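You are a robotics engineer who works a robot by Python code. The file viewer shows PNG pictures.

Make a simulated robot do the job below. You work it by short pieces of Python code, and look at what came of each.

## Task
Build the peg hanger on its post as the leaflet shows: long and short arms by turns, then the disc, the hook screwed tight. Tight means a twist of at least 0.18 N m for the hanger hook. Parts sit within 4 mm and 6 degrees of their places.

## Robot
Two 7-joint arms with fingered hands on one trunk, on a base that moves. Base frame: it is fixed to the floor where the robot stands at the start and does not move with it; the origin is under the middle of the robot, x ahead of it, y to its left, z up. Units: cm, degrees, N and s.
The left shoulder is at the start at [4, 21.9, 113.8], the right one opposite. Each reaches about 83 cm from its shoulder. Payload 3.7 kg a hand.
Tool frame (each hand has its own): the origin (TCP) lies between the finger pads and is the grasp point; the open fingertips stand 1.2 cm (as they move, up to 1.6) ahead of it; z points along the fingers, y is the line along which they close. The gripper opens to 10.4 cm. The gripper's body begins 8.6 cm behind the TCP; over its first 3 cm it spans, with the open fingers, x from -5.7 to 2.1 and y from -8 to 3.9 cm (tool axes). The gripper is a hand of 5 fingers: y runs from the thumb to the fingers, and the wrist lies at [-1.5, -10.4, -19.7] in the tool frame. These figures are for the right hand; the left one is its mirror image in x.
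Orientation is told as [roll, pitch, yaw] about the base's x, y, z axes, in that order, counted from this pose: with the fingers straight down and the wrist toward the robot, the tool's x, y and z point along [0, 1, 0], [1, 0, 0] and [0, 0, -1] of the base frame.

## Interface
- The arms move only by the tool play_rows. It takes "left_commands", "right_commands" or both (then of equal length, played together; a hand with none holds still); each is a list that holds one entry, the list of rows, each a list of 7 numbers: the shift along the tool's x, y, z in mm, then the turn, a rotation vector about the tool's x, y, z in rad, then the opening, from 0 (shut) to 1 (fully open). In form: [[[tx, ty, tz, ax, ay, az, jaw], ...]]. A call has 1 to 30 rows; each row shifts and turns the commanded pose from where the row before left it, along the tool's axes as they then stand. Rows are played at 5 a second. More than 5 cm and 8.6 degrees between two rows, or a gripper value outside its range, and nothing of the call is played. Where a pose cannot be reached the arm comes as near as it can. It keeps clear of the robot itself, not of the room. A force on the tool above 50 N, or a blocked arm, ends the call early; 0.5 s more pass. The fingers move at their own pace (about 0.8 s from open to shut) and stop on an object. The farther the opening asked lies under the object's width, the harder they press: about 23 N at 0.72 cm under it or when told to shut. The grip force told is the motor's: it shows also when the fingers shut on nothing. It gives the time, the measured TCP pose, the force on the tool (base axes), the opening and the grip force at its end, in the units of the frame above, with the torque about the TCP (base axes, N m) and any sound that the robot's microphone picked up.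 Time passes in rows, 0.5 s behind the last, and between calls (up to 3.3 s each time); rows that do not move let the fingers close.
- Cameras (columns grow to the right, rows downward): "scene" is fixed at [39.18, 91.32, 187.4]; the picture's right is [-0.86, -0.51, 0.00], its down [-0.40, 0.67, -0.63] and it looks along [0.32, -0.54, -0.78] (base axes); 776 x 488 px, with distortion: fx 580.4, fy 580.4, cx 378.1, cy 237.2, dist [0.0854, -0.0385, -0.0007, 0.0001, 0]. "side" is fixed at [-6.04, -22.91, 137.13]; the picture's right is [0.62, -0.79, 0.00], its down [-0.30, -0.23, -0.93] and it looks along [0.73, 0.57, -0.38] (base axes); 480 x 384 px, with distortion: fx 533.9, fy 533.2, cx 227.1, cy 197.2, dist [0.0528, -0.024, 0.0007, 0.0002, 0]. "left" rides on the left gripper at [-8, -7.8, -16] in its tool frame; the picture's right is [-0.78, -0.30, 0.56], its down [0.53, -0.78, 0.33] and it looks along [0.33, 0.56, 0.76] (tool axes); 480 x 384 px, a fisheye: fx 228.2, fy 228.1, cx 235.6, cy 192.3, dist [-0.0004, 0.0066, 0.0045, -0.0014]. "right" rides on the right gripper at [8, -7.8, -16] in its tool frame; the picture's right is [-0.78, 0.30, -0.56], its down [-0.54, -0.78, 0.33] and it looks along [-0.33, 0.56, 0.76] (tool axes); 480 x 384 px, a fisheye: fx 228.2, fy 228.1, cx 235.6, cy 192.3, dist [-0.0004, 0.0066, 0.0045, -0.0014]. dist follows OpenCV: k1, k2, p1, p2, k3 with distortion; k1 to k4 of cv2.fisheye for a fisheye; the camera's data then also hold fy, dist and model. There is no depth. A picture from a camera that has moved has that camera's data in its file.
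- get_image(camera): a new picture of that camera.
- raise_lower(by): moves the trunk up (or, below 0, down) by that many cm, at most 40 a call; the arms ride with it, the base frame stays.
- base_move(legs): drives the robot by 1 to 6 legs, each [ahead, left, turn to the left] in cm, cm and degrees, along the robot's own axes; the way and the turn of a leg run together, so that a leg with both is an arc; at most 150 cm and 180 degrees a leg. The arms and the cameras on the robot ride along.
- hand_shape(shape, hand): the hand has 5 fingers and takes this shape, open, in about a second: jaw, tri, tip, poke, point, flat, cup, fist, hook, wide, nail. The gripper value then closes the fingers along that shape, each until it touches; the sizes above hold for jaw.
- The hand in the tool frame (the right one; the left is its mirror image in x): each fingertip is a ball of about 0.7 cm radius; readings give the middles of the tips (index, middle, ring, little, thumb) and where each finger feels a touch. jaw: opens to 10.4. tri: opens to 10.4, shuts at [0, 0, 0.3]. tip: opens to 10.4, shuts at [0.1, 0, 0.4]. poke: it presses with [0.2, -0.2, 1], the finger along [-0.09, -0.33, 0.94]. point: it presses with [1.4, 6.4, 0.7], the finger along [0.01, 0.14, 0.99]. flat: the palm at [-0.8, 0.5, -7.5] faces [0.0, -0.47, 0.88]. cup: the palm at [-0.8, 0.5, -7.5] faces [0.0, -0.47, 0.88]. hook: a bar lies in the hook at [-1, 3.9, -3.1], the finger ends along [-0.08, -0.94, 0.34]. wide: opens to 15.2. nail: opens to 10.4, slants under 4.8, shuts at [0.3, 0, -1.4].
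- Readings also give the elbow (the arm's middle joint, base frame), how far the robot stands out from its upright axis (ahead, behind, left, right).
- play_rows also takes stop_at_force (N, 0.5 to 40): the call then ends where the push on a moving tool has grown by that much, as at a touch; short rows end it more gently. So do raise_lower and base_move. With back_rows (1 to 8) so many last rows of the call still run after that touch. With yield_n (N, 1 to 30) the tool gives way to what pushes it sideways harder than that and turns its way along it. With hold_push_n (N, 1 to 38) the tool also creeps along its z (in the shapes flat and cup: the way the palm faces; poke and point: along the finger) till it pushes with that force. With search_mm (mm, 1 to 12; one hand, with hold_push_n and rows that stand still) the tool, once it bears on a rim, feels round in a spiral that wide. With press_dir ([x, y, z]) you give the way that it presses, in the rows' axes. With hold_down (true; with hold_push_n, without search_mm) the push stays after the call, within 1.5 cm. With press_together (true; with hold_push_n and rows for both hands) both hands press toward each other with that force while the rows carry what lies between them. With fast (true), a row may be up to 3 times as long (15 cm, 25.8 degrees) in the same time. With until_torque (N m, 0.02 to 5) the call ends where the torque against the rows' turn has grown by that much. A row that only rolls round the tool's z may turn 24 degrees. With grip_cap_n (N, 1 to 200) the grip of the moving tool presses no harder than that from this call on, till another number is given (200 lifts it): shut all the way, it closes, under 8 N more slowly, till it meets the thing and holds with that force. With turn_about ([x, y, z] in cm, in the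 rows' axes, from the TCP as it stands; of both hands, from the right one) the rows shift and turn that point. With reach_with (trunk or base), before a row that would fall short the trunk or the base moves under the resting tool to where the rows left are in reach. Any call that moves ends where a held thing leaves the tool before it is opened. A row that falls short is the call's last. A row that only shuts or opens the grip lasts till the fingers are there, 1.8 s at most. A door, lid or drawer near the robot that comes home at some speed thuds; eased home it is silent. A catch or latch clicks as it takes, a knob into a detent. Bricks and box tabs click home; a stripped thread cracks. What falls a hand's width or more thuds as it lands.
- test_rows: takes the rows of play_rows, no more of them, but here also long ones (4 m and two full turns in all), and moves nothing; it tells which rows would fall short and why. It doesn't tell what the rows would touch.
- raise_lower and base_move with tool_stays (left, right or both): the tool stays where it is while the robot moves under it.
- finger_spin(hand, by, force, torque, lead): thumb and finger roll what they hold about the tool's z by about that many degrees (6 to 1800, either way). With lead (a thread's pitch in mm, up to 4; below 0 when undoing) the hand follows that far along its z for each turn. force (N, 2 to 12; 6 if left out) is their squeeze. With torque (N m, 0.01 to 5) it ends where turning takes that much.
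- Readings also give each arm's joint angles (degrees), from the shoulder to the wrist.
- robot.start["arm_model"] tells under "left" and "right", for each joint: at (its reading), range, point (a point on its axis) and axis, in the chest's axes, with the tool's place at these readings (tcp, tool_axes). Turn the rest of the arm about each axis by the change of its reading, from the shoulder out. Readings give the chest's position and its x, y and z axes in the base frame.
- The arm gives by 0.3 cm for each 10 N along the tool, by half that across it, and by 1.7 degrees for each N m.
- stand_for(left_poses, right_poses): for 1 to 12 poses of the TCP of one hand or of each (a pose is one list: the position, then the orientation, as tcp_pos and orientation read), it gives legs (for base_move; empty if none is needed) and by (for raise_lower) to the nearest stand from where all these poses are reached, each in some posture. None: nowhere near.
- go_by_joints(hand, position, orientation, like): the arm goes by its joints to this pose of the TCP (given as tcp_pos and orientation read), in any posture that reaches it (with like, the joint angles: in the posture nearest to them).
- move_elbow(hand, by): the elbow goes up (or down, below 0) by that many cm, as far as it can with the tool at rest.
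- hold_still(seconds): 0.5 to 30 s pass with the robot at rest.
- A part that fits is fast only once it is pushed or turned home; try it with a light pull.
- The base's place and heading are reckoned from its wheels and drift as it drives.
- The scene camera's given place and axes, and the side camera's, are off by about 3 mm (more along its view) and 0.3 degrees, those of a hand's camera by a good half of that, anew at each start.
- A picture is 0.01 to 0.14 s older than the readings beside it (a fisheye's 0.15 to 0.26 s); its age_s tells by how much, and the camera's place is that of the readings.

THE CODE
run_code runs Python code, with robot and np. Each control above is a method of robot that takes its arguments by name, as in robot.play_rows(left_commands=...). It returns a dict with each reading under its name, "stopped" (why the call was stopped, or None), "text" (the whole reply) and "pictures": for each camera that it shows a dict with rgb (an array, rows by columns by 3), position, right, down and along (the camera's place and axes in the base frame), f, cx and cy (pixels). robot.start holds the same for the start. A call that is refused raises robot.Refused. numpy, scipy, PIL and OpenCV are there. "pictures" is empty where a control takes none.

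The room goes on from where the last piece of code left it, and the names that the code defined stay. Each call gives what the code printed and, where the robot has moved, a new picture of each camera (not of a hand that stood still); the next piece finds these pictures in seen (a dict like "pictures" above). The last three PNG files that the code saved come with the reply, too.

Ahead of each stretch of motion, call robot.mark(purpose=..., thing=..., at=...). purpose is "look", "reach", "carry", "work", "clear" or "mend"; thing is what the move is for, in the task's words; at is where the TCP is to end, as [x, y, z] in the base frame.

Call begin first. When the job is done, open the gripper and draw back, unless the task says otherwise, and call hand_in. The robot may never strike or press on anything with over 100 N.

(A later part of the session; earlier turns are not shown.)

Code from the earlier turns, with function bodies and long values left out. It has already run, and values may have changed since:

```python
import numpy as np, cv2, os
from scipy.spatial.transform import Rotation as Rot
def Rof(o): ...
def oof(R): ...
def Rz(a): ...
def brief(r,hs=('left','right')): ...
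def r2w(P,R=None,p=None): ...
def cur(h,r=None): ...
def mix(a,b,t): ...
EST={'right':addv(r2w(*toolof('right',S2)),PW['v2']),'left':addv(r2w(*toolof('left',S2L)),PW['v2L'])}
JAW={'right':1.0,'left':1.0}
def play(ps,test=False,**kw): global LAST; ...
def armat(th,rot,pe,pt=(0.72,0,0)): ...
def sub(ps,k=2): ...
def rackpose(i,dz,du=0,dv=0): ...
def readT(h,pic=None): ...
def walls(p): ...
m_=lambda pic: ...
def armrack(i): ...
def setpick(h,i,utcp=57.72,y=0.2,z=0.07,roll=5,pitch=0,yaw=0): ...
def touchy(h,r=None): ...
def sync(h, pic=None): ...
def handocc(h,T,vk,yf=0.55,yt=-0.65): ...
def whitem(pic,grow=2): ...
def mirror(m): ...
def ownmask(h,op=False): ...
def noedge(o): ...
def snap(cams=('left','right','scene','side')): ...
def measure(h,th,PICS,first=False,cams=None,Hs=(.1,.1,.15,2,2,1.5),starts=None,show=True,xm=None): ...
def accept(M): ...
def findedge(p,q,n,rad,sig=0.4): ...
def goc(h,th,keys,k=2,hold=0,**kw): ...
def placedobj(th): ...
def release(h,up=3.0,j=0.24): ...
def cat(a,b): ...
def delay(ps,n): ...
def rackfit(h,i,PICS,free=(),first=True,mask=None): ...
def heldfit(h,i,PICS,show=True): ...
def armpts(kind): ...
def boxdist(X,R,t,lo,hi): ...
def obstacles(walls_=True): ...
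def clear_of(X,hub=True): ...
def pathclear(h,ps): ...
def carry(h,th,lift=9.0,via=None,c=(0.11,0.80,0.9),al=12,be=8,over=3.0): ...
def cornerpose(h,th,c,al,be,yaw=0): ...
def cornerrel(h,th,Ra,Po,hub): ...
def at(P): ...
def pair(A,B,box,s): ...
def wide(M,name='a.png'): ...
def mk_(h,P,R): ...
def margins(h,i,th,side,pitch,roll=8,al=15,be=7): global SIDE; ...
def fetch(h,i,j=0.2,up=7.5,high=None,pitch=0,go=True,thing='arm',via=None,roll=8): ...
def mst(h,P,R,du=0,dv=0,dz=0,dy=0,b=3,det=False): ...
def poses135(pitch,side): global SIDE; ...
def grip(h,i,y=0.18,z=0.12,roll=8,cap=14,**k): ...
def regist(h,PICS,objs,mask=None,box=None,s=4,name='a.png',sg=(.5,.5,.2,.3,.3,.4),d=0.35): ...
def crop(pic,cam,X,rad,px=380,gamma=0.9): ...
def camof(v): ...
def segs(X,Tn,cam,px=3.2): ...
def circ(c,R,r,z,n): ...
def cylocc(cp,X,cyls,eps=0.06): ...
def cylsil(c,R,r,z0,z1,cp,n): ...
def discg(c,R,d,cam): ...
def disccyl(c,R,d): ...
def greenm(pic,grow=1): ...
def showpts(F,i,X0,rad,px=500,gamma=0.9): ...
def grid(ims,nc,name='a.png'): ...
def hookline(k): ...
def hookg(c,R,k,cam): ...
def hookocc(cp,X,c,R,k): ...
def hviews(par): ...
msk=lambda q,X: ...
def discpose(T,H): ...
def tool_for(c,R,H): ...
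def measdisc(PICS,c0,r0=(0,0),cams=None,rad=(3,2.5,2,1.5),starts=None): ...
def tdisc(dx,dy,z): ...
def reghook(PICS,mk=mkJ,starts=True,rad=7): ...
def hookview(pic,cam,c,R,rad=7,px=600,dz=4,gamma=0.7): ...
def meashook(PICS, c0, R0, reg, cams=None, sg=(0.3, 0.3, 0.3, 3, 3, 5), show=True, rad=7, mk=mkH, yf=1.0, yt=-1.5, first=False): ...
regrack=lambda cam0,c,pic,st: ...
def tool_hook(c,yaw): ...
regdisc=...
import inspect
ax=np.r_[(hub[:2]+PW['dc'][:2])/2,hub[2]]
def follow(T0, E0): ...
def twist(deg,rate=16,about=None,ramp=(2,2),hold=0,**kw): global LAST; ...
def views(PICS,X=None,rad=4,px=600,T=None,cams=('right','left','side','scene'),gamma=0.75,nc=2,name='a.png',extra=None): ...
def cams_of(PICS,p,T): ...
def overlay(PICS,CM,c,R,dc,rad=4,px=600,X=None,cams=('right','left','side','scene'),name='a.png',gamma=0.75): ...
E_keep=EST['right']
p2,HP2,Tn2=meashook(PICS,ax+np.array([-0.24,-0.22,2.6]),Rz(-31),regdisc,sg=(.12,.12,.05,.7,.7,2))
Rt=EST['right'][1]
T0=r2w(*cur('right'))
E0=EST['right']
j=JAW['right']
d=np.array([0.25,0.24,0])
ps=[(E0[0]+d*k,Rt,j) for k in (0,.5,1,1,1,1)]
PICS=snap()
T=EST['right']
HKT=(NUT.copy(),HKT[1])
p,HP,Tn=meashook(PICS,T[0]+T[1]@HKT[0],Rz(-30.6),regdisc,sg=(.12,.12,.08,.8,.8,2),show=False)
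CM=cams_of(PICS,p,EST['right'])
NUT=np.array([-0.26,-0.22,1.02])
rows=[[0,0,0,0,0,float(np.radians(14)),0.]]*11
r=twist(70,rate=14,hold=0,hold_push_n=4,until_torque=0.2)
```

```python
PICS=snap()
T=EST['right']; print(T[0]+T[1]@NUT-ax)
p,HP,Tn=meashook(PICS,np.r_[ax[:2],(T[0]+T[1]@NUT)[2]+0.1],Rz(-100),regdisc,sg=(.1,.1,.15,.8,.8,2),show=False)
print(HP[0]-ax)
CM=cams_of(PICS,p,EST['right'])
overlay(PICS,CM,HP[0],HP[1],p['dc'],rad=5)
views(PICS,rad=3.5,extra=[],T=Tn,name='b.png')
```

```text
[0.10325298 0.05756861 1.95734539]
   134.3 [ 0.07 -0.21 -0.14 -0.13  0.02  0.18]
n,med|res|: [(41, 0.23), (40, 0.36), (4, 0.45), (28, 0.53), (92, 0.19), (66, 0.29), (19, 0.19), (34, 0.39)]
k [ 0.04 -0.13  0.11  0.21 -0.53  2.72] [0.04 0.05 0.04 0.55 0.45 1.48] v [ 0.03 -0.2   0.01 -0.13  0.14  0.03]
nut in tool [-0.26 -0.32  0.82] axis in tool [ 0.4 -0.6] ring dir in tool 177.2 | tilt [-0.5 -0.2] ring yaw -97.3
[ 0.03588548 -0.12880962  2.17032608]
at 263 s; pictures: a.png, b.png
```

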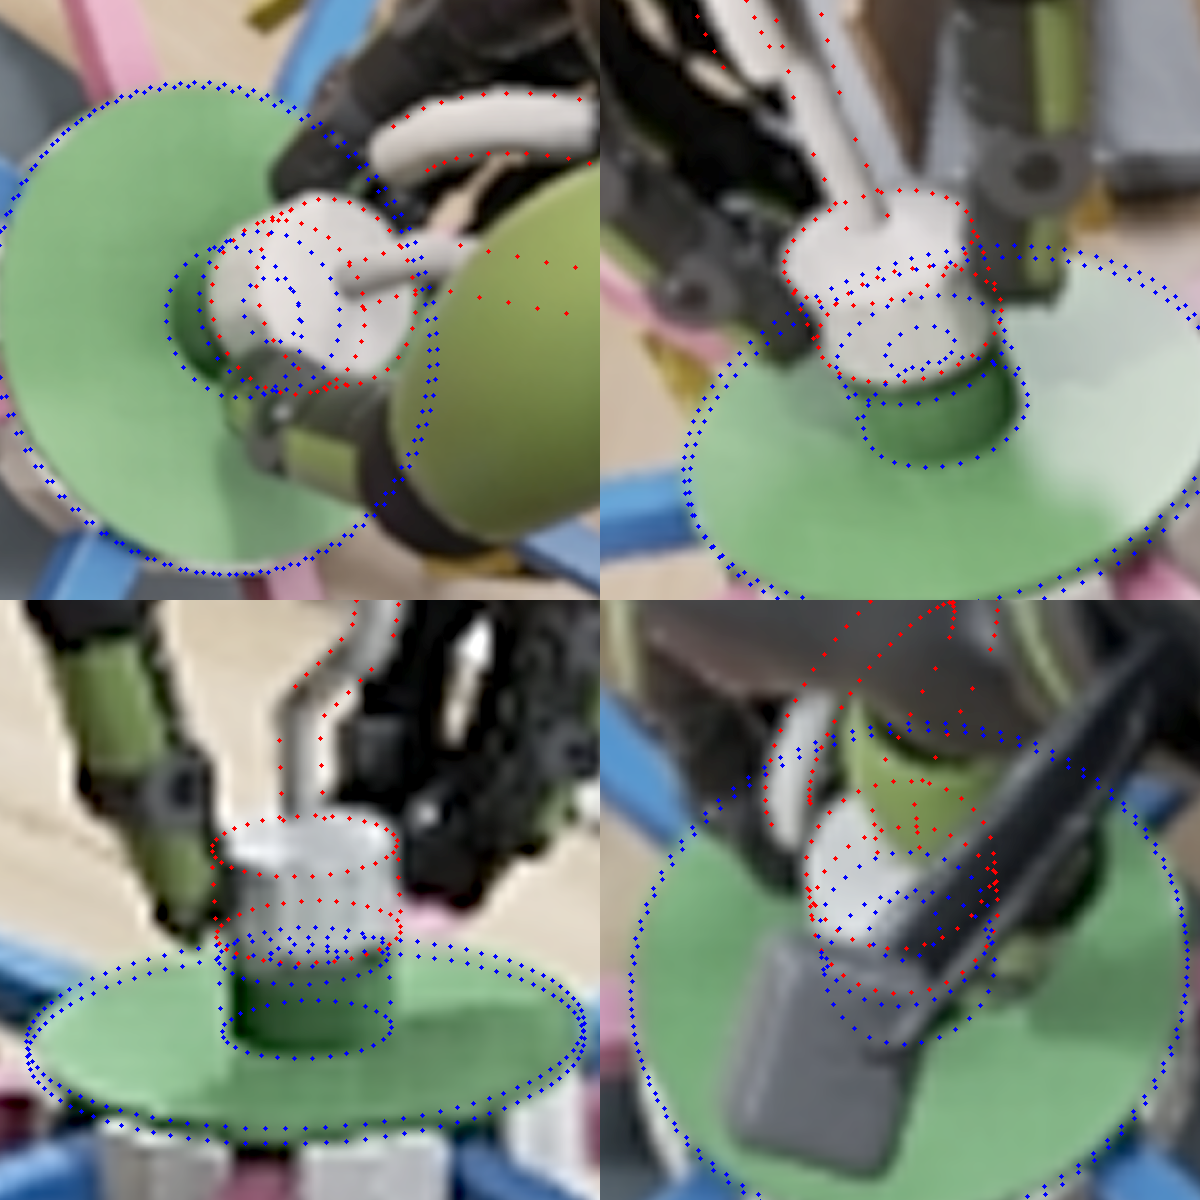

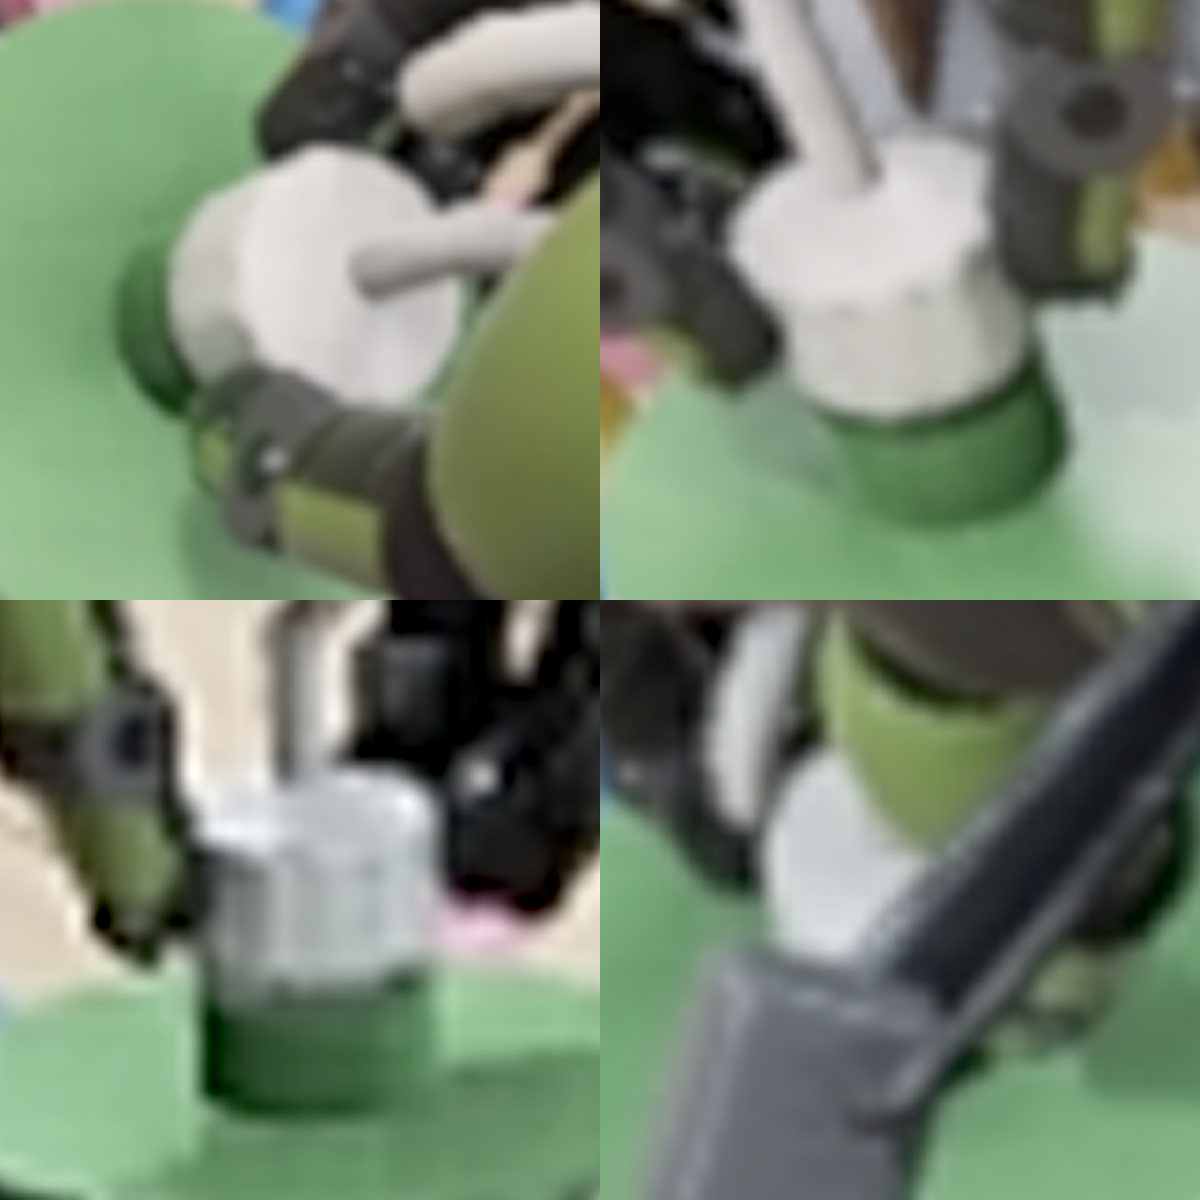

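```python
EST['right']=Tn
NUT=np.array([-0.26,-0.27,0.85])
r=twist(66,rate=14,hold=1,hold_push_n=2.5,until_torque=0.2)
print(r['right_touch'])
PICS=snap()
T=EST['right']; print(T[0]+T[1]@NUT-ax)
p,HP,Tn=meashook(PICS,np.r_[ax[:2],ax[2]+2.12],Rz(-163),regdisc,sg=(.1,.1,.12,.8,.8,3),show=False)
print(HP[0]-ax)
CM=cams_of(PICS,p,EST['right'])
overlay(PICS,CM,HP[0],HP[1],p['dc'],rad=5)
```

```text
stopped: None t 265.0 base [22.25, 62.61, -11.0] chest [22.51, 63.06, 113.82]
right [71.14, 53.36, 100.12] [0.7, 0.2, -76.6] F [1.1, 1.5, 2.4] M [0.07, 0.02, 0.02] w 2.0 g 13.8 q [130.8, -14.5, -135.1, 76.0, 120.0, -83.0, 131.1]
  dz 0.11 tips [[0.65, 1.51, 0.37], [-1.05, 1.58, 0.25], [-2.68, 1.1, 0.01], [-4.32, 1.21, -1.19], [-0.03, -2.24, 0.26]] ["right joints allow a turn about the tool's z of: [30.0, -230.0]"]
  axis point (read) - ax [ 0.07 -0.19  2.27]
[[0.4, 0.93, 0.42], [-0.89, 1.09, 0.33], None, None, [-0.04, -1.7, 0.33]]
[ 0.11303502 -0.22712607  2.24797353]
   128.8 [-0.16  0.16  0.01  0.    0.    0.12]
n,med|res|: [(0, 0), (36, 0.23), (0, 0), (4, 0.48), (91, 0.2), (60, 0.33), (10, 0.25), (32, 0.3)]
k [-0.07  0.11  0.   -0.1   0.16  0.32] [0.06 0.06 0.1  0.53 0.6  1.85] v [-0.14  0.21 -0.11 -0.09  0.   -0.01]
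nut in tool [-0.27 -0.4   0.86] axis in tool [ 1.  -0.5] ring dir in tool 176.6 | tilt [0.2 0.1] ring yaw -162.7
[-0.07151037  0.10830071  2.1235409 ]
at 265 s; pictures: scene, right, side, a.png
```

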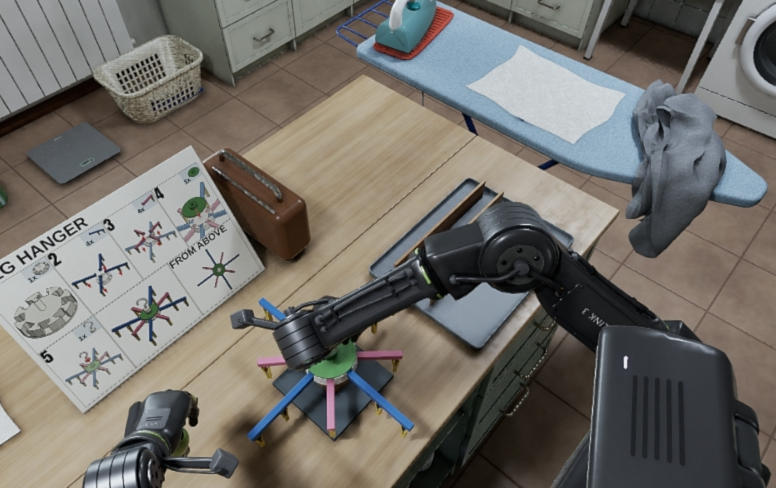

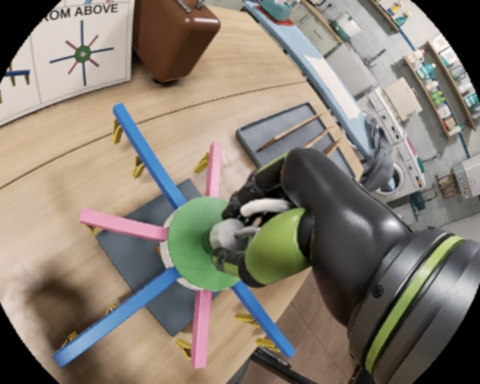

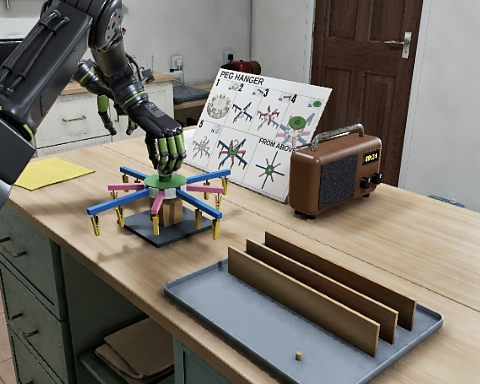

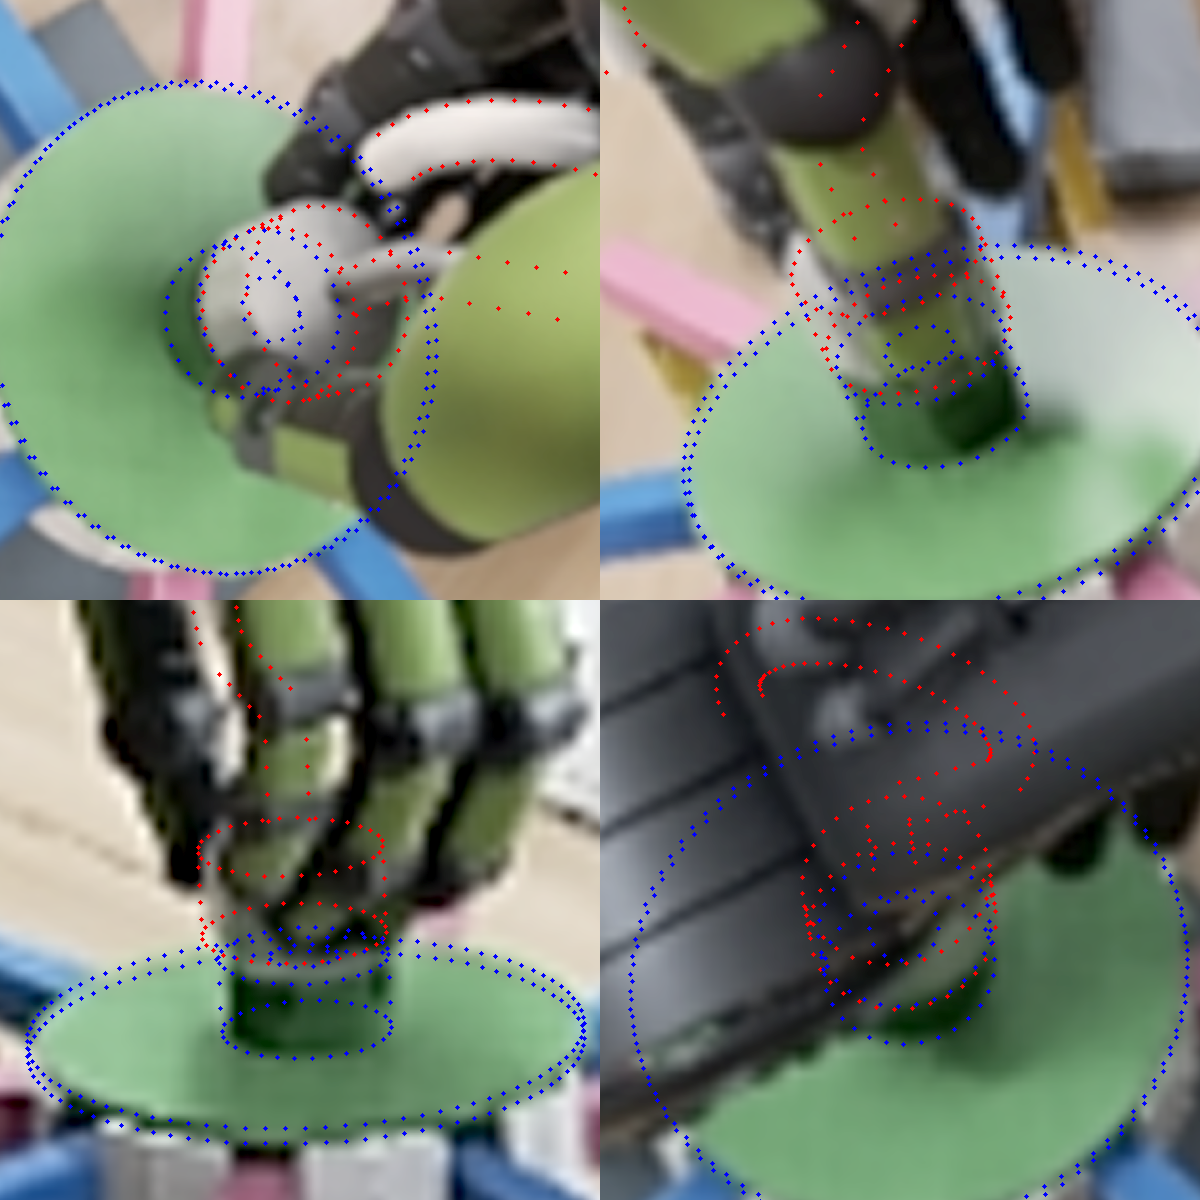

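```python
EST['right']=Tn
RING=np.array([-1.4,-0.3,-0.2]); NZ=2.12; RYAW=-162.7
def rollrows(deg,rate,ramp,jaw):
    n=max(1,int(np.ceil(abs(deg)/rate+sum(ramp)/2))); t=np.arange(n)+.5
    v=np.minimum(1,np.minimum(t/max(ramp[0],1e-6),(n-t)/max(ramp[1],1e-6))); d=v/v.sum()*deg
    return [[0,0,0,0,0,float(np.radians(x)),float(jaw)] for x in d]
P0,R0=EST['right']; y0=oof(R0)[2]; print(oof(R0))
R1=Rof([0,0,y0]); top=ax+np.array([0,0,NZ+8.76]); A0=P0+R0@RING
d=R0.T@(top-A0); print(d)
w=Rot.from_matrix(R0.T@R1).as_rotvec(); print(np.degrees(w))
fz=np.array([0,0,.08,.2,.27,.27,.18]); fx=np.array([0,0,0,0,.2,.4,.4]); op=[.25,.5,.6,.6,.6,.6,.6]
rows=[[float(10*d[0]*a),float(10*d[1]*a),float(10*d[2]*b),float(w[0]*a),float(w[1]*a),0,o] for a,b,o in zip(fx,fz,op)]
yaw1=RYAW+270
rows+=rollrows(-(yaw1-y0),21,(1.5,2),.6)+[[0,0,0,0,0,0,.6]]
print(len(rows),np.degrees([r_[5] for r_ in rows]).round(1))
try: print(robot.test_rows(right_commands=[rows],turn_about=[float(x) for x in RING])['text'][:300])
except Exception as e: print('E',e)
R2=Rof([0,0,yaw1]); P2=top-R2@RING
for y in (110,60,0,-40,-73,-85):
    Ry=Rof([0,0,y]); print(y,mk_('right',top-Ry@RING,Ry))
```

```text
[0. 0. 0.]
[ 1.29463612 -0.04229677 -7.69258367]
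[0. 0. 0.]
15 [  0.    0.    0.    0.    0.    0.    0.   -6.7 -20.1 -20.1 -20.1 -20.1 -15.1  -5.    0. ]
every row is in reach
right fingertips at the last pose, as now bent (base frame): [[71.4, 56.2, 107.3], [72.3, 54.9, 107.4], [72.7, 53.2, 107.7], [73.6, 51.9, 108.9], [68.5, 53.8, 107.4]]
110 49
60 36
0 14
-40 0
-73 -99
-85 -99
at 265 s; pictures: scene, side
```

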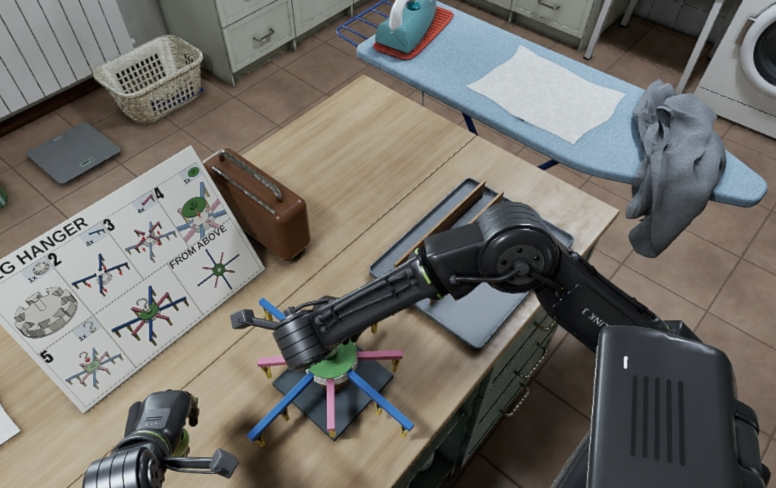

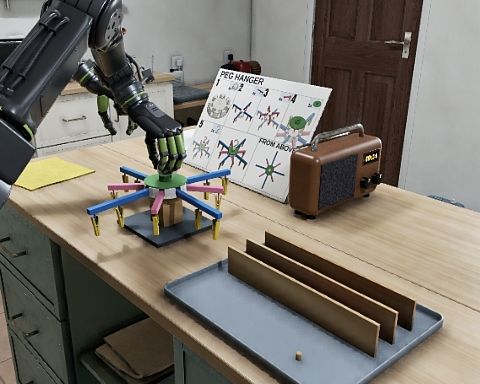

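```python
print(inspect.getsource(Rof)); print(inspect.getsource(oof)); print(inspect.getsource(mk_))
R0=np.array([[0,1,0],[1,0,0],[0,0,-1.]]).T
import dis,types
mine={'P0','R0','P1','R1','R2','P2','T0','E0','ax','d','j','w','top','op','NUT','views','overlay','follow','twist','A0','y0','fz','fx','rows','yaw1','RING','NZ','RYAW','CM','Rt','T','X','ims','E_keep','p2','Ry','y','f','cam','pic','c','P','R','ps','r'}
def gl(code):
    s={i.argval for i in dis.get_instructions(code) if i.opname=='LOAD_GLOBAL'}
    for k in code.co_consts:
        if isinstance(k,types.CodeType): s|=gl(k)
    return s
for n_,f_ in list(globals().items()):
    if isinstance(f_,types.FunctionType) and f_.__globals__ is globals():
        s=gl(f_.__code__)&mine
        if s: print(n_,s)
print(oof(EST['right'][1]))
```

```text
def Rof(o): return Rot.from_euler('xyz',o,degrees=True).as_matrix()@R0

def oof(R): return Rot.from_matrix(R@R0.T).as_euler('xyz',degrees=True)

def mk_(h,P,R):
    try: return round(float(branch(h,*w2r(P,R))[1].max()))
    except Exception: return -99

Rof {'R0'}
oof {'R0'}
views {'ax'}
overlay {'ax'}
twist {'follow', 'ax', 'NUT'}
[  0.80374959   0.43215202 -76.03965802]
at 265 s; pictures: none, as the robot has not moved
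```

```python
Pa,Ra=EST['right']; y0=oof(Ra)[2]
Rb=Rof([0,0,y0]); top=ax+np.array([0,0,NZ+8.76]); A0=Pa+Ra@RING
d=Ra.T@(top-A0); print(d)
w=Rot.from_matrix(Ra.T@Rb).as_rotvec(); print(np.degrees(w))
rows=[[float(10*d[0]*a),float(10*d[1]*a),float(10*d[2]*b),float(w[0]*a),float(w[1]*a),0,o] for a,b,o in zip(fx,fz,op)]
rows+=rollrows(-(yaw1-y0),21,(1.5,2),.6)+[[0,0,0,0,0,0,.6]]
print(len(rows),np.degrees([r_[5] for r_ in rows]).round(1))
print(robot.test_rows(right_commands=[rows],turn_about=[float(x) for x in RING])['text'][:300])
rows2=rows[:-1]+rollrows(180,20,(1,1),.6)
print(len(rows2),robot.test_rows(right_commands=[rows2],turn_about=[float(x) for x in RING])['text'][:300])
for y in (110,60,0,-40,-73,-85):
    Ry=Rof([0,0,y]); print(y,mk_('right',top-Ry@RING,Ry))
def simrows(T,rows,A):
    P_,R_=T; out=[]
    for r_ in rows:
        a=P_+R_@A+R_@np.array(r_[:3])/10; R_=R_@Rot.from_rotvec(r_[3:6]).as_matrix(); P_=a-R_@A; out.append((P_,R_))
    return out
S_=simrows(EST['right'],rows,RING); print(S_[-1][0]+S_[-1][1]@RING-top,oof(S_[-1][1]))
```

```text
[ 1.29463612 -0.04229677 -7.69258367]
[-0.43214494 -0.80374578 -0.00303113]
19 [  0.    0.    0.    0.    0.    0.    0.   -6.5 -19.6 -19.6 -19.6 -19.6 -19.6 -19.6 -19.6 -19.6 -14.7  -4.9   0. ]
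every row is in reach
right fingertips at the last pose, as now bent (base frame): [[68.5, 54.8, 107.3], [70.0, 55.3, 107.4], [71.7, 55.3, 107.7], [73.2, 55.9, 108.8], [70.1, 51.4, 107.4]]
28 every row is in reach
right fingertips at the last pose, as now bent (base frame): [[73.3, 52.5, 107.3], [71.8, 51.9, 107.4], [70.1, 51.9, 107.7], [68.6, 51.3, 108.9], [71.7, 55.8, 107.4]]
110 27
60 50
0 41
-40 26
-73 15
-85 11
[ 0.01474962  0.01338475 -0.00567086] [  0.00001017  -0.00002189 107.296969  ]
at 265 s; pictures: scene, side
```

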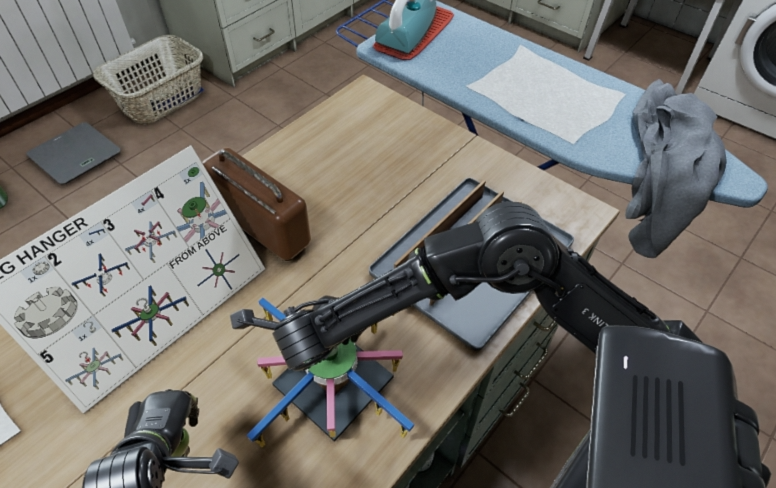

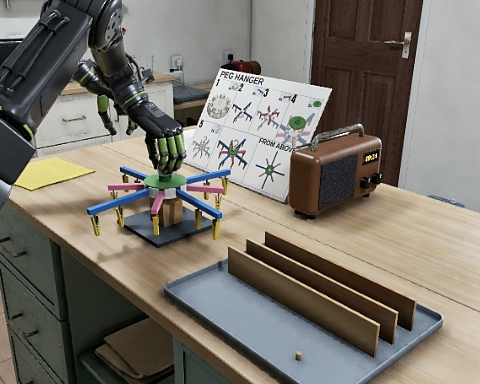

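```python
robot.mark(purpose='reach',thing='hanger hook',at=at(S_[-1][0]))
r=robot.play_rows(right_commands=[rows],turn_about=[float(x) for x in RING]); LAST=r
EST['right']=S_[-1]; JAW['right']=0.6; brief(r,('right',))
print('est-read',EST['right'][0]-r2w(cur('right')[0]),[l for l in r['text'].split('\n') if not any(l.startswith(x) for x in ('clock','left_','right_','trunk','robot x','stands','chest'))])
sync('right')
PICS=snap(); HOLD=False
p,HP,Tn=meashook(PICS,ax+np.array([0,0,NZ]),Rz(RYAW),regdisc,sg=(.06,.06,.12,.8,.8,3),mk=ownmask('right',True),yf=2.9,yt=-3.0,show=False,first=True)
print(HP[0]-ax,'ring top in tool',Tn[1].T@(HP[0]+8.76*HP[1][:,2]-Tn[0]))
CM=cams_of(PICS,p,EST['right'])
overlay(PICS,CM,HP[0],HP[1],p['dc'],rad=8,X=ax+np.array([0,0,6.]))
```

```text
Traceback (most recent call last):
  File "code193", line 2, in <module>
    r=robot.play_rows(right_commands=[rows],turn_about=[float(x) for x in RING]); LAST=r
Refused: row 9 steps farther than a row can; nothing moved
at 265 s; pictures: scene, side
```

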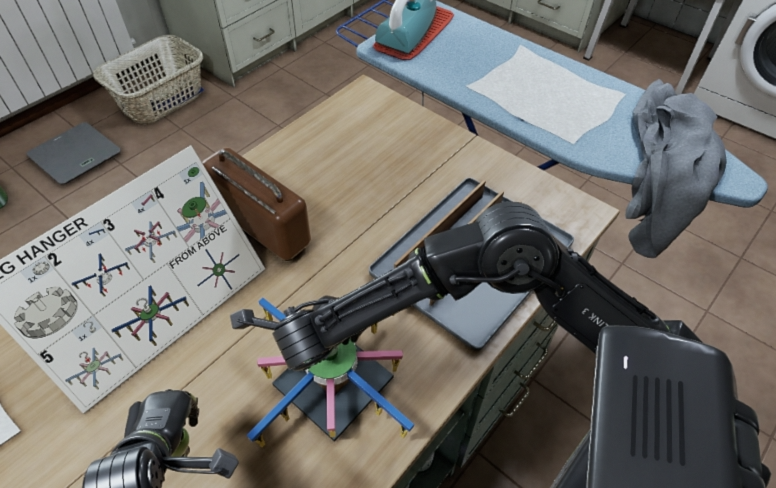

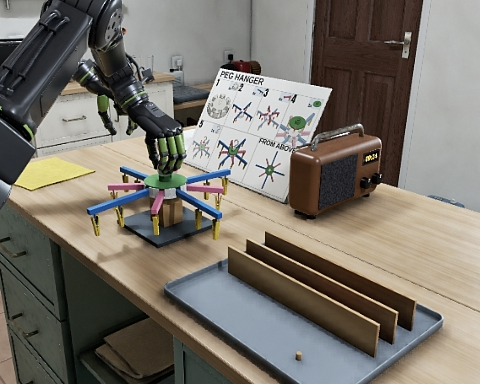

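```python
def extras(r): return [l for l in r['text'].split('\n') if not any(l.startswith(x) for x in ('clock','left_','right_','trunk','robot x','stands','chest'))]
rr=[r_[5] for r_ in rollrows(-(yaw1-y0),8.4,(3,2),.6)]
n=len(rr)+3; ang_=np.r_[0,0,0,np.cumsum(rr)]
cz=np.r_[np.cumsum([0,0,.06,.14,.2,.2,.18,.14,.08]),np.ones(n-9)]; cx=np.r_[np.cumsum([0,0,0,0,.1,.2,.25,.25,.2]),np.ones(n-9)]
opn=np.r_[.25,.5,.6*np.ones(n-2)]
ps=[EST['right']+(0.,)]
for k in range(n):
    Rk=Ra@Rot.from_rotvec(w*cx[k]).as_matrix()@Rot.from_rotvec([0,0,ang_[k]]).as_matrix()
    off=Ra.T@(np.r_[top[:2],A0[2]]-Pa)       # where the hook's axis lies in the tool now
    a=np.r_[(1-cx[k])*off[:2]+cx[k]*RING[:2],RING[2]]
    ps.append((np.r_[top[:2],A0[2]+cz[k]*(top[2]-A0[2])]-Rk@a,Rk,float(opn[k])))
ps.append(ps[-1]); print(len(ps)-1,off.round(2),np.round(ps[1][0]-ps[0][0],3),oof(ps[-1][1]).round(1),np.degrees(ang_[:9]).round(0))
play({'right':ps},test=True)
robot.mark(purpose='reach',thing='hanger hook',at=at(ps[-1][0]))
r=play({'right':ps})
sync('right')
PICS=snap(); HOLD=False
p,HP,Tn=meashook(PICS,ax+np.array([0,0,NZ]),Rz(RYAW),regdisc,sg=(.06,.06,.12,.8,.8,3),mk=ownmask('right',True),yf=2.9,yt=-3.0,show=False,first=True)
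print(HP[0]-ax,'ring top in tool',Tn[1].T@(HP[0]+8.76*HP[1][:,2]-Tn[0]))
CM=cams_of(PICS,p,EST['right'])
overlay(PICS,CM,HP[0],HP[1],p['dc'],rad=8,X=ax+np.array([0,0,6.]))
```

```text
29 [-0.21 -0.28 -0.18] [ 0.     0.    -0.017] [  0.    0.  107.3] [  0.   0.   0.  -1.  -5. -12. -20. -29. -37.]
29 rows; every row is in reach
stopped: None t 271.9 base [22.25, 62.61, -11.0] chest [22.52, 62.83, 113.87]
right [69.3, 53.51, 107.65] [0.9, 0.3, 106.8] F [0.0, -1.2, 0.7] M [0.0, -0.03, 0.01] w 6.07 g 0.1 q [99.9, 15.8, -80.1, 64.7, 127.3, -90.3, -62.8]
  est-read [0.04 0.13 0.03] [ 0.55 -0.77  0.16]
   ["right joints allow a turn about the tool's z of: [220.0, -40.0]"]
   206.8 [ 0.01  0.16 -0.03 -0.03 -0.14  0.04]
   205.6 [ 0.02  0.16 -0.03 -0.03 -0.14  0.04]
   206.9 [ 0.02  0.16 -0.03 -0.03 -0.14  0.04]
   208.9 [ 0.02  0.16 -0.04 -0.03 -0.12  0.04]
   206.7 [ 0.02  0.16 -0.03 -0.03 -0.14  0.04]
n,med|res|: [(74, 0.23), (47, 0.22), (11, 0.1), (49, 0.28), (101, 0.16), (73, 0.29), (68, 0.34), (47, 0.2)]
k [ 0.02 -0.04  0.09  0.53 -0.26  2.5 ] [0.03 0.03 0.03 0.41 0.33 1.36] v [-0.02  0.19  0.04 -0.14 -0.21  0.03]
nut in tool [-1.45 -0.47  8.51] axis in tool [ 0.9 -0.8] ring dir in tool -2.6 | tilt [-0.2 -0.5] ring yaw -160.2
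[ 0.02164898 -0.0387981   2.20528755] ring top in tool [-1.31255924 -0.59858272 -0.25083496]
at 272 s; pictures: scene, right, side, a.png
```

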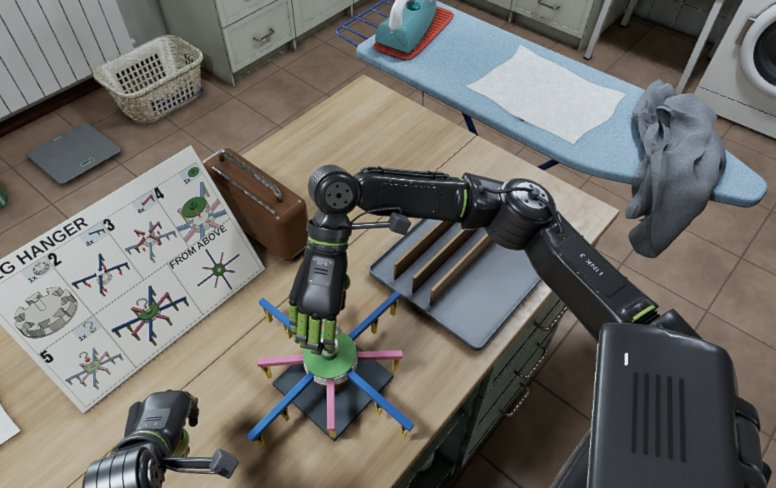

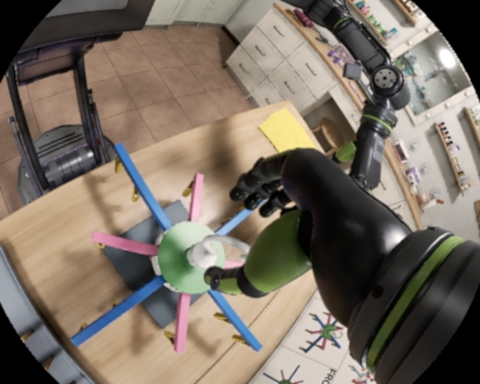

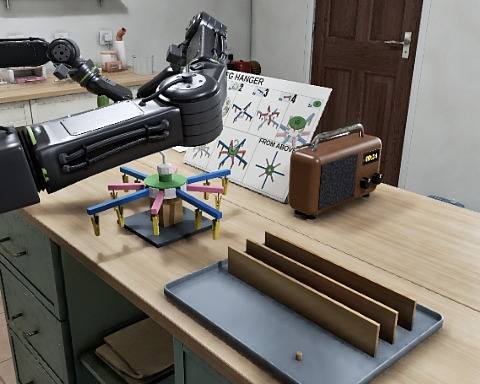

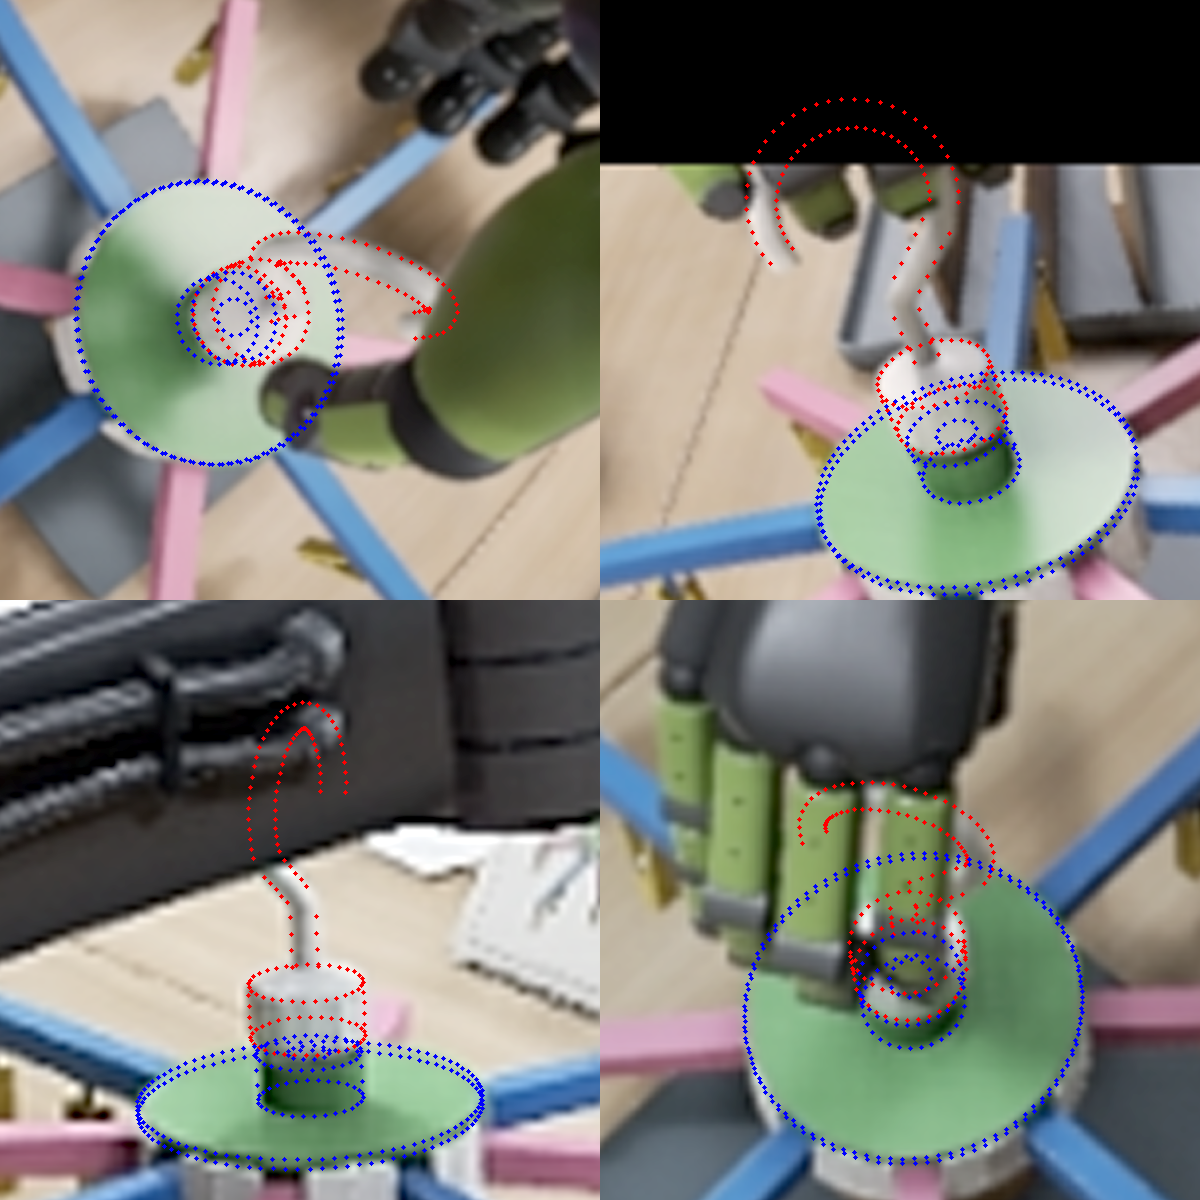

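```python
EST['right']=Tn
RING=np.array([-1.4,-0.22,-0.3]); NZ=HP[0][2]-ax[2]; RYAW=np.degrees(np.arctan2(HP[1][1,0],HP[1][0,0]))
top=HP[0]+8.76*HP[1][:,2]; top[:2]=(top[:2]+ax[:2])/2
Rg=mix(Tn+(0,),(Tn[0],Rof([0,0,RYAW+270]),0),0.7)[1]; Rg=Rz(RYAW+270-oof(Rg)[2])@Rg; Pg=top-Rg@RING
print(Pg-Tn[0],oof(Rg),oof(Tn[1]))
a_=Tn+(0.6,); b_=(Pg,Rg,0.6)
ps=[a_]+[mix(a_,b_,s)[:2]+(o,) for s,o in ((.5,.42),(1,.24),(1,.1),(1,0),(1,0),(1,0))]
robot.mark(purpose='reach',thing='hanger hook',at=at(Pg))
r=play({'right':ps},grip_cap_n=10)
print(r['right_fingertips'],r['right_touch'])
PICS=snap()
p,HP,Tn=meashook(PICS,ax+np.array([0,0,NZ]),Rz(RYAW),regdisc,sg=(.06,.06,.12,.8,.8,3),mk=ownmask('right',False),yf=0.3,yt=-0.6,show=False)
print(HP[0]-ax,'ring top in tool',Tn[1].T@(HP[0]+8.76*HP[1][:,2]-Tn[0]))
CM=cams_of(PICS,p,EST['right'])
overlay(PICS,CM,HP[0],HP[1],p['dc'],rad=8,X=ax+np.array([0,0,6.]))
```

```text
[ 0.04827574 -0.38860667 -0.0526664 ] [  0.14321567   0.12016166 109.80254907] [  0.4709615    0.40800357 107.2149286 ]
stopped: None t 274.9 base [22.25, 62.61, -11.0] chest [22.49, 62.81, 113.87]
right [69.39, 53.14, 107.47] [0.4, 0.2, 109.4] F [-1.0, -0.5, 0.8] M [0.0, -0.01, -0.01] w 0.7 g 6.9 q [99.6, 15.4, -79.6, 63.4, 127.3, -92.1, -65.8]
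  est-read [-0.03  0.3   0.2 ] [ 0.16 -0.21  0.06]
   ["right joints allow a turn about the tool's z of: [220.0, -30.0]"]
[[0.66, 0.76, 0.34], [-1.03, 0.89, 0.4], [-2.68, 0.66, 0.11], [-4.25, 0.73, -1.27], [0.09, -0.73, 0.2]] [[0.31, 0.33, 0.61], [-0.97, 0.4, 0.26], [-2.59, 0.2, 0.25], None, [-0.03, -0.2, 0.26]]
   207.6 [-0.04 -0.11 -0.18 -0.11 -0.09  0.02]
n,med|res|: [(65, 0.18), (34, 0.31), (12, 0.26), (46, 0.26), (105, 0.15), (76, 0.31), (53, 0.2), (43, 0.18)]
k [-0.01 -0.    0.03 -0.29 -0.48 -0.68] [0.03 0.03 0.03 0.51 0.4  1.95] v [-0.03 -0.08 -0.14 -0.16 -0.06  0.03]
nut in tool [-1.5  -0.06  8.29] axis in tool [0.5 0.1] ring dir in tool 0.7 | tilt [-0.5  0.3] ring yaw -160.9
[-0.0107042  -0.0006097   2.23326824] ring top in tool [-1.42169391 -0.03716784 -0.47245076]
at 275 s; pictures: scene, right, side, a.png
```

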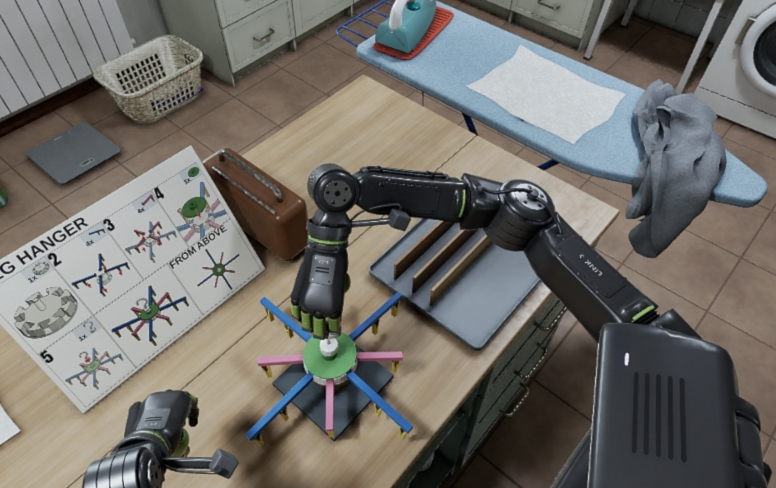

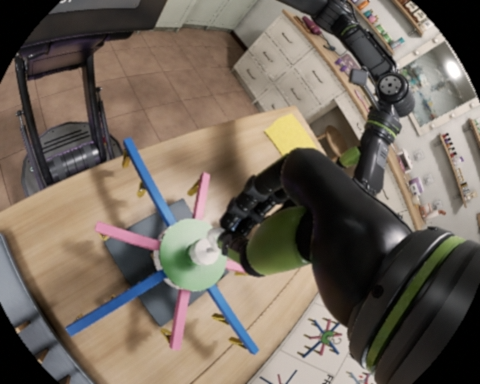

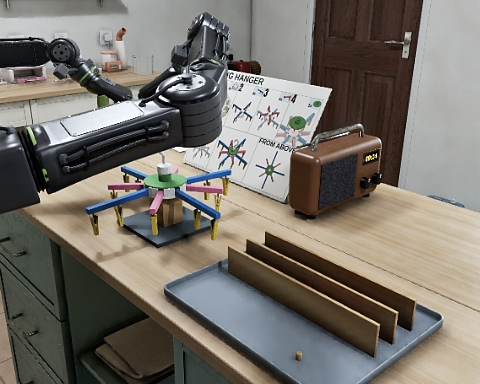

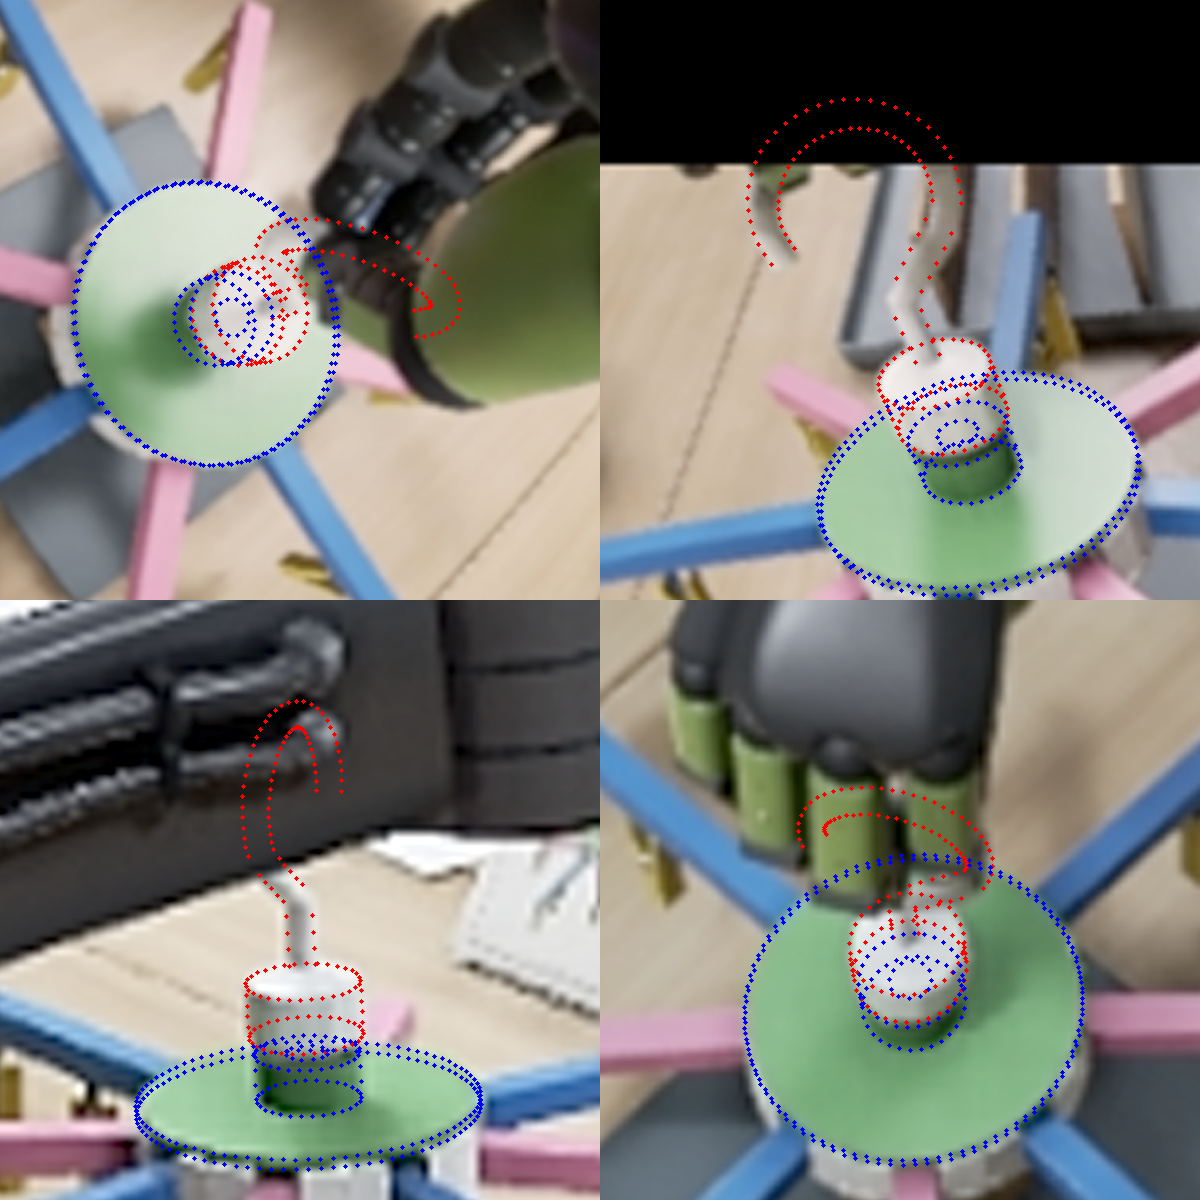

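```python
EST['right']=Tn
RING=np.array([-1.42,-0.03,-0.45])
def axtorque(r):
    Tt=cur('right',r); F_=np.array(r['right_contact_force']); M_=np.array(r['right_ft_torque']); a=Tt[1]@RING/100
    return round(float((M_-np.cross(a,F_))[2]),3)
def check(NZ,RYAW,opened=False,show=True):
    global PICS,p,HP,Tn,CM
    PICS=snap()
    p,HP,Tn=meashook(PICS,ax+np.array([0,0,NZ]),Rz(RYAW),regdisc,sg=(.06,.06,.12,.8,.8,4),mk=ownmask('right',opened),yf=2.9 if opened else .3,yt=-3 if opened else -.6,show=False)
    print('nut',(HP[0]-ax).round(2),'disc',(p['dc']-ax).round(2),'hub',(p['hub'][:3]-ax).round(2),p['hub'][3].round(1),'ring top in tool',(Tn[1].T@(HP[0]+8.76*HP[1][:,2]-Tn[0])).round(2))
    CM=cams_of(PICS,p,EST['right'])
    if show: overlay(PICS,CM,HP[0],HP[1],p['dc'],rad=6.5,X=ax+np.array([0,0,5.]))
Rn=Rz(-180)@Tn[1]
robot.mark(purpose='work',thing='hanger hook',at=at(Tn[0]+Tn[1]@RING-Rn@RING))
r=twist(180,rate=8.4,about=RING,ramp=(2,2),hold=1,hold_push_n=2,until_torque=0.2)
print(r['right_touch'],axtorque(r))
check(2.12,oof(EST['right'][1])[2]+90)
```

```text
stopped: None t 280.4 base [22.25, 62.61, -11.0] chest [22.4, 62.86, 113.94]
right [72.24, 54.07, 107.62] [0.0, -0.3, -70.3] F [1.6, -0.3, 2.3] M [0.02, -0.03, 0.03] w 0.35 g 10.2 q [118.3, -4.2, -104.1, 70.1, 92.1, -108.6, 124.8]
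  dz 0.15 tips [[0.57, 0.41, 0.32], [-1.2, 0.92, 0.39], [-2.67, 0.55, 0.13], [-4.24, 0.5, -1.26], [-0.01, -0.68, 0.14]] ["right joints allow a turn about the tool's z of: [30.0, -200.0]"]
  axis point (read) - ax [ 0.13 -0.13 11.07]
[[0.22, 0.37, 0.7], [-1.03, 0.4, 0.3], [-2.57, 0.1, 0.24], None, [-0.21, -0.15, 0.43]] 0.019
   219.5 [-0.11 -0.15 -0.18 -0.26  0.05  0.08]
n,med|res|: [(67, 0.17), (45, 0.23), (2, 0.13), (80, 0.28), (104, 0.14), (116, 0.23), (26, 0.1), (40, 0.16)]
k [-0.04 -0.01  0.05 -0.4  -0.51 -6.95] [0.03 0.03 0.03 0.38 0.34 1.09] v [-0.1  -0.14 -0.2  -0.27  0.05  0.06]
nut in tool [-1.36 -0.14  8.32] axis in tool [-0.7 -0.1] ring dir in tool 7.0 | tilt [-0.5  0.4] ring yaw 13.2
nut [-0.04 -0.01  2.17] disc [-0.01 -0.01  0.17] hub [ 0.01 -0.01  0.  ] -10.3 ring top in tool [-1.46 -0.16 -0.44]
at 280 s; pictures: scene, right, side, a.png
```

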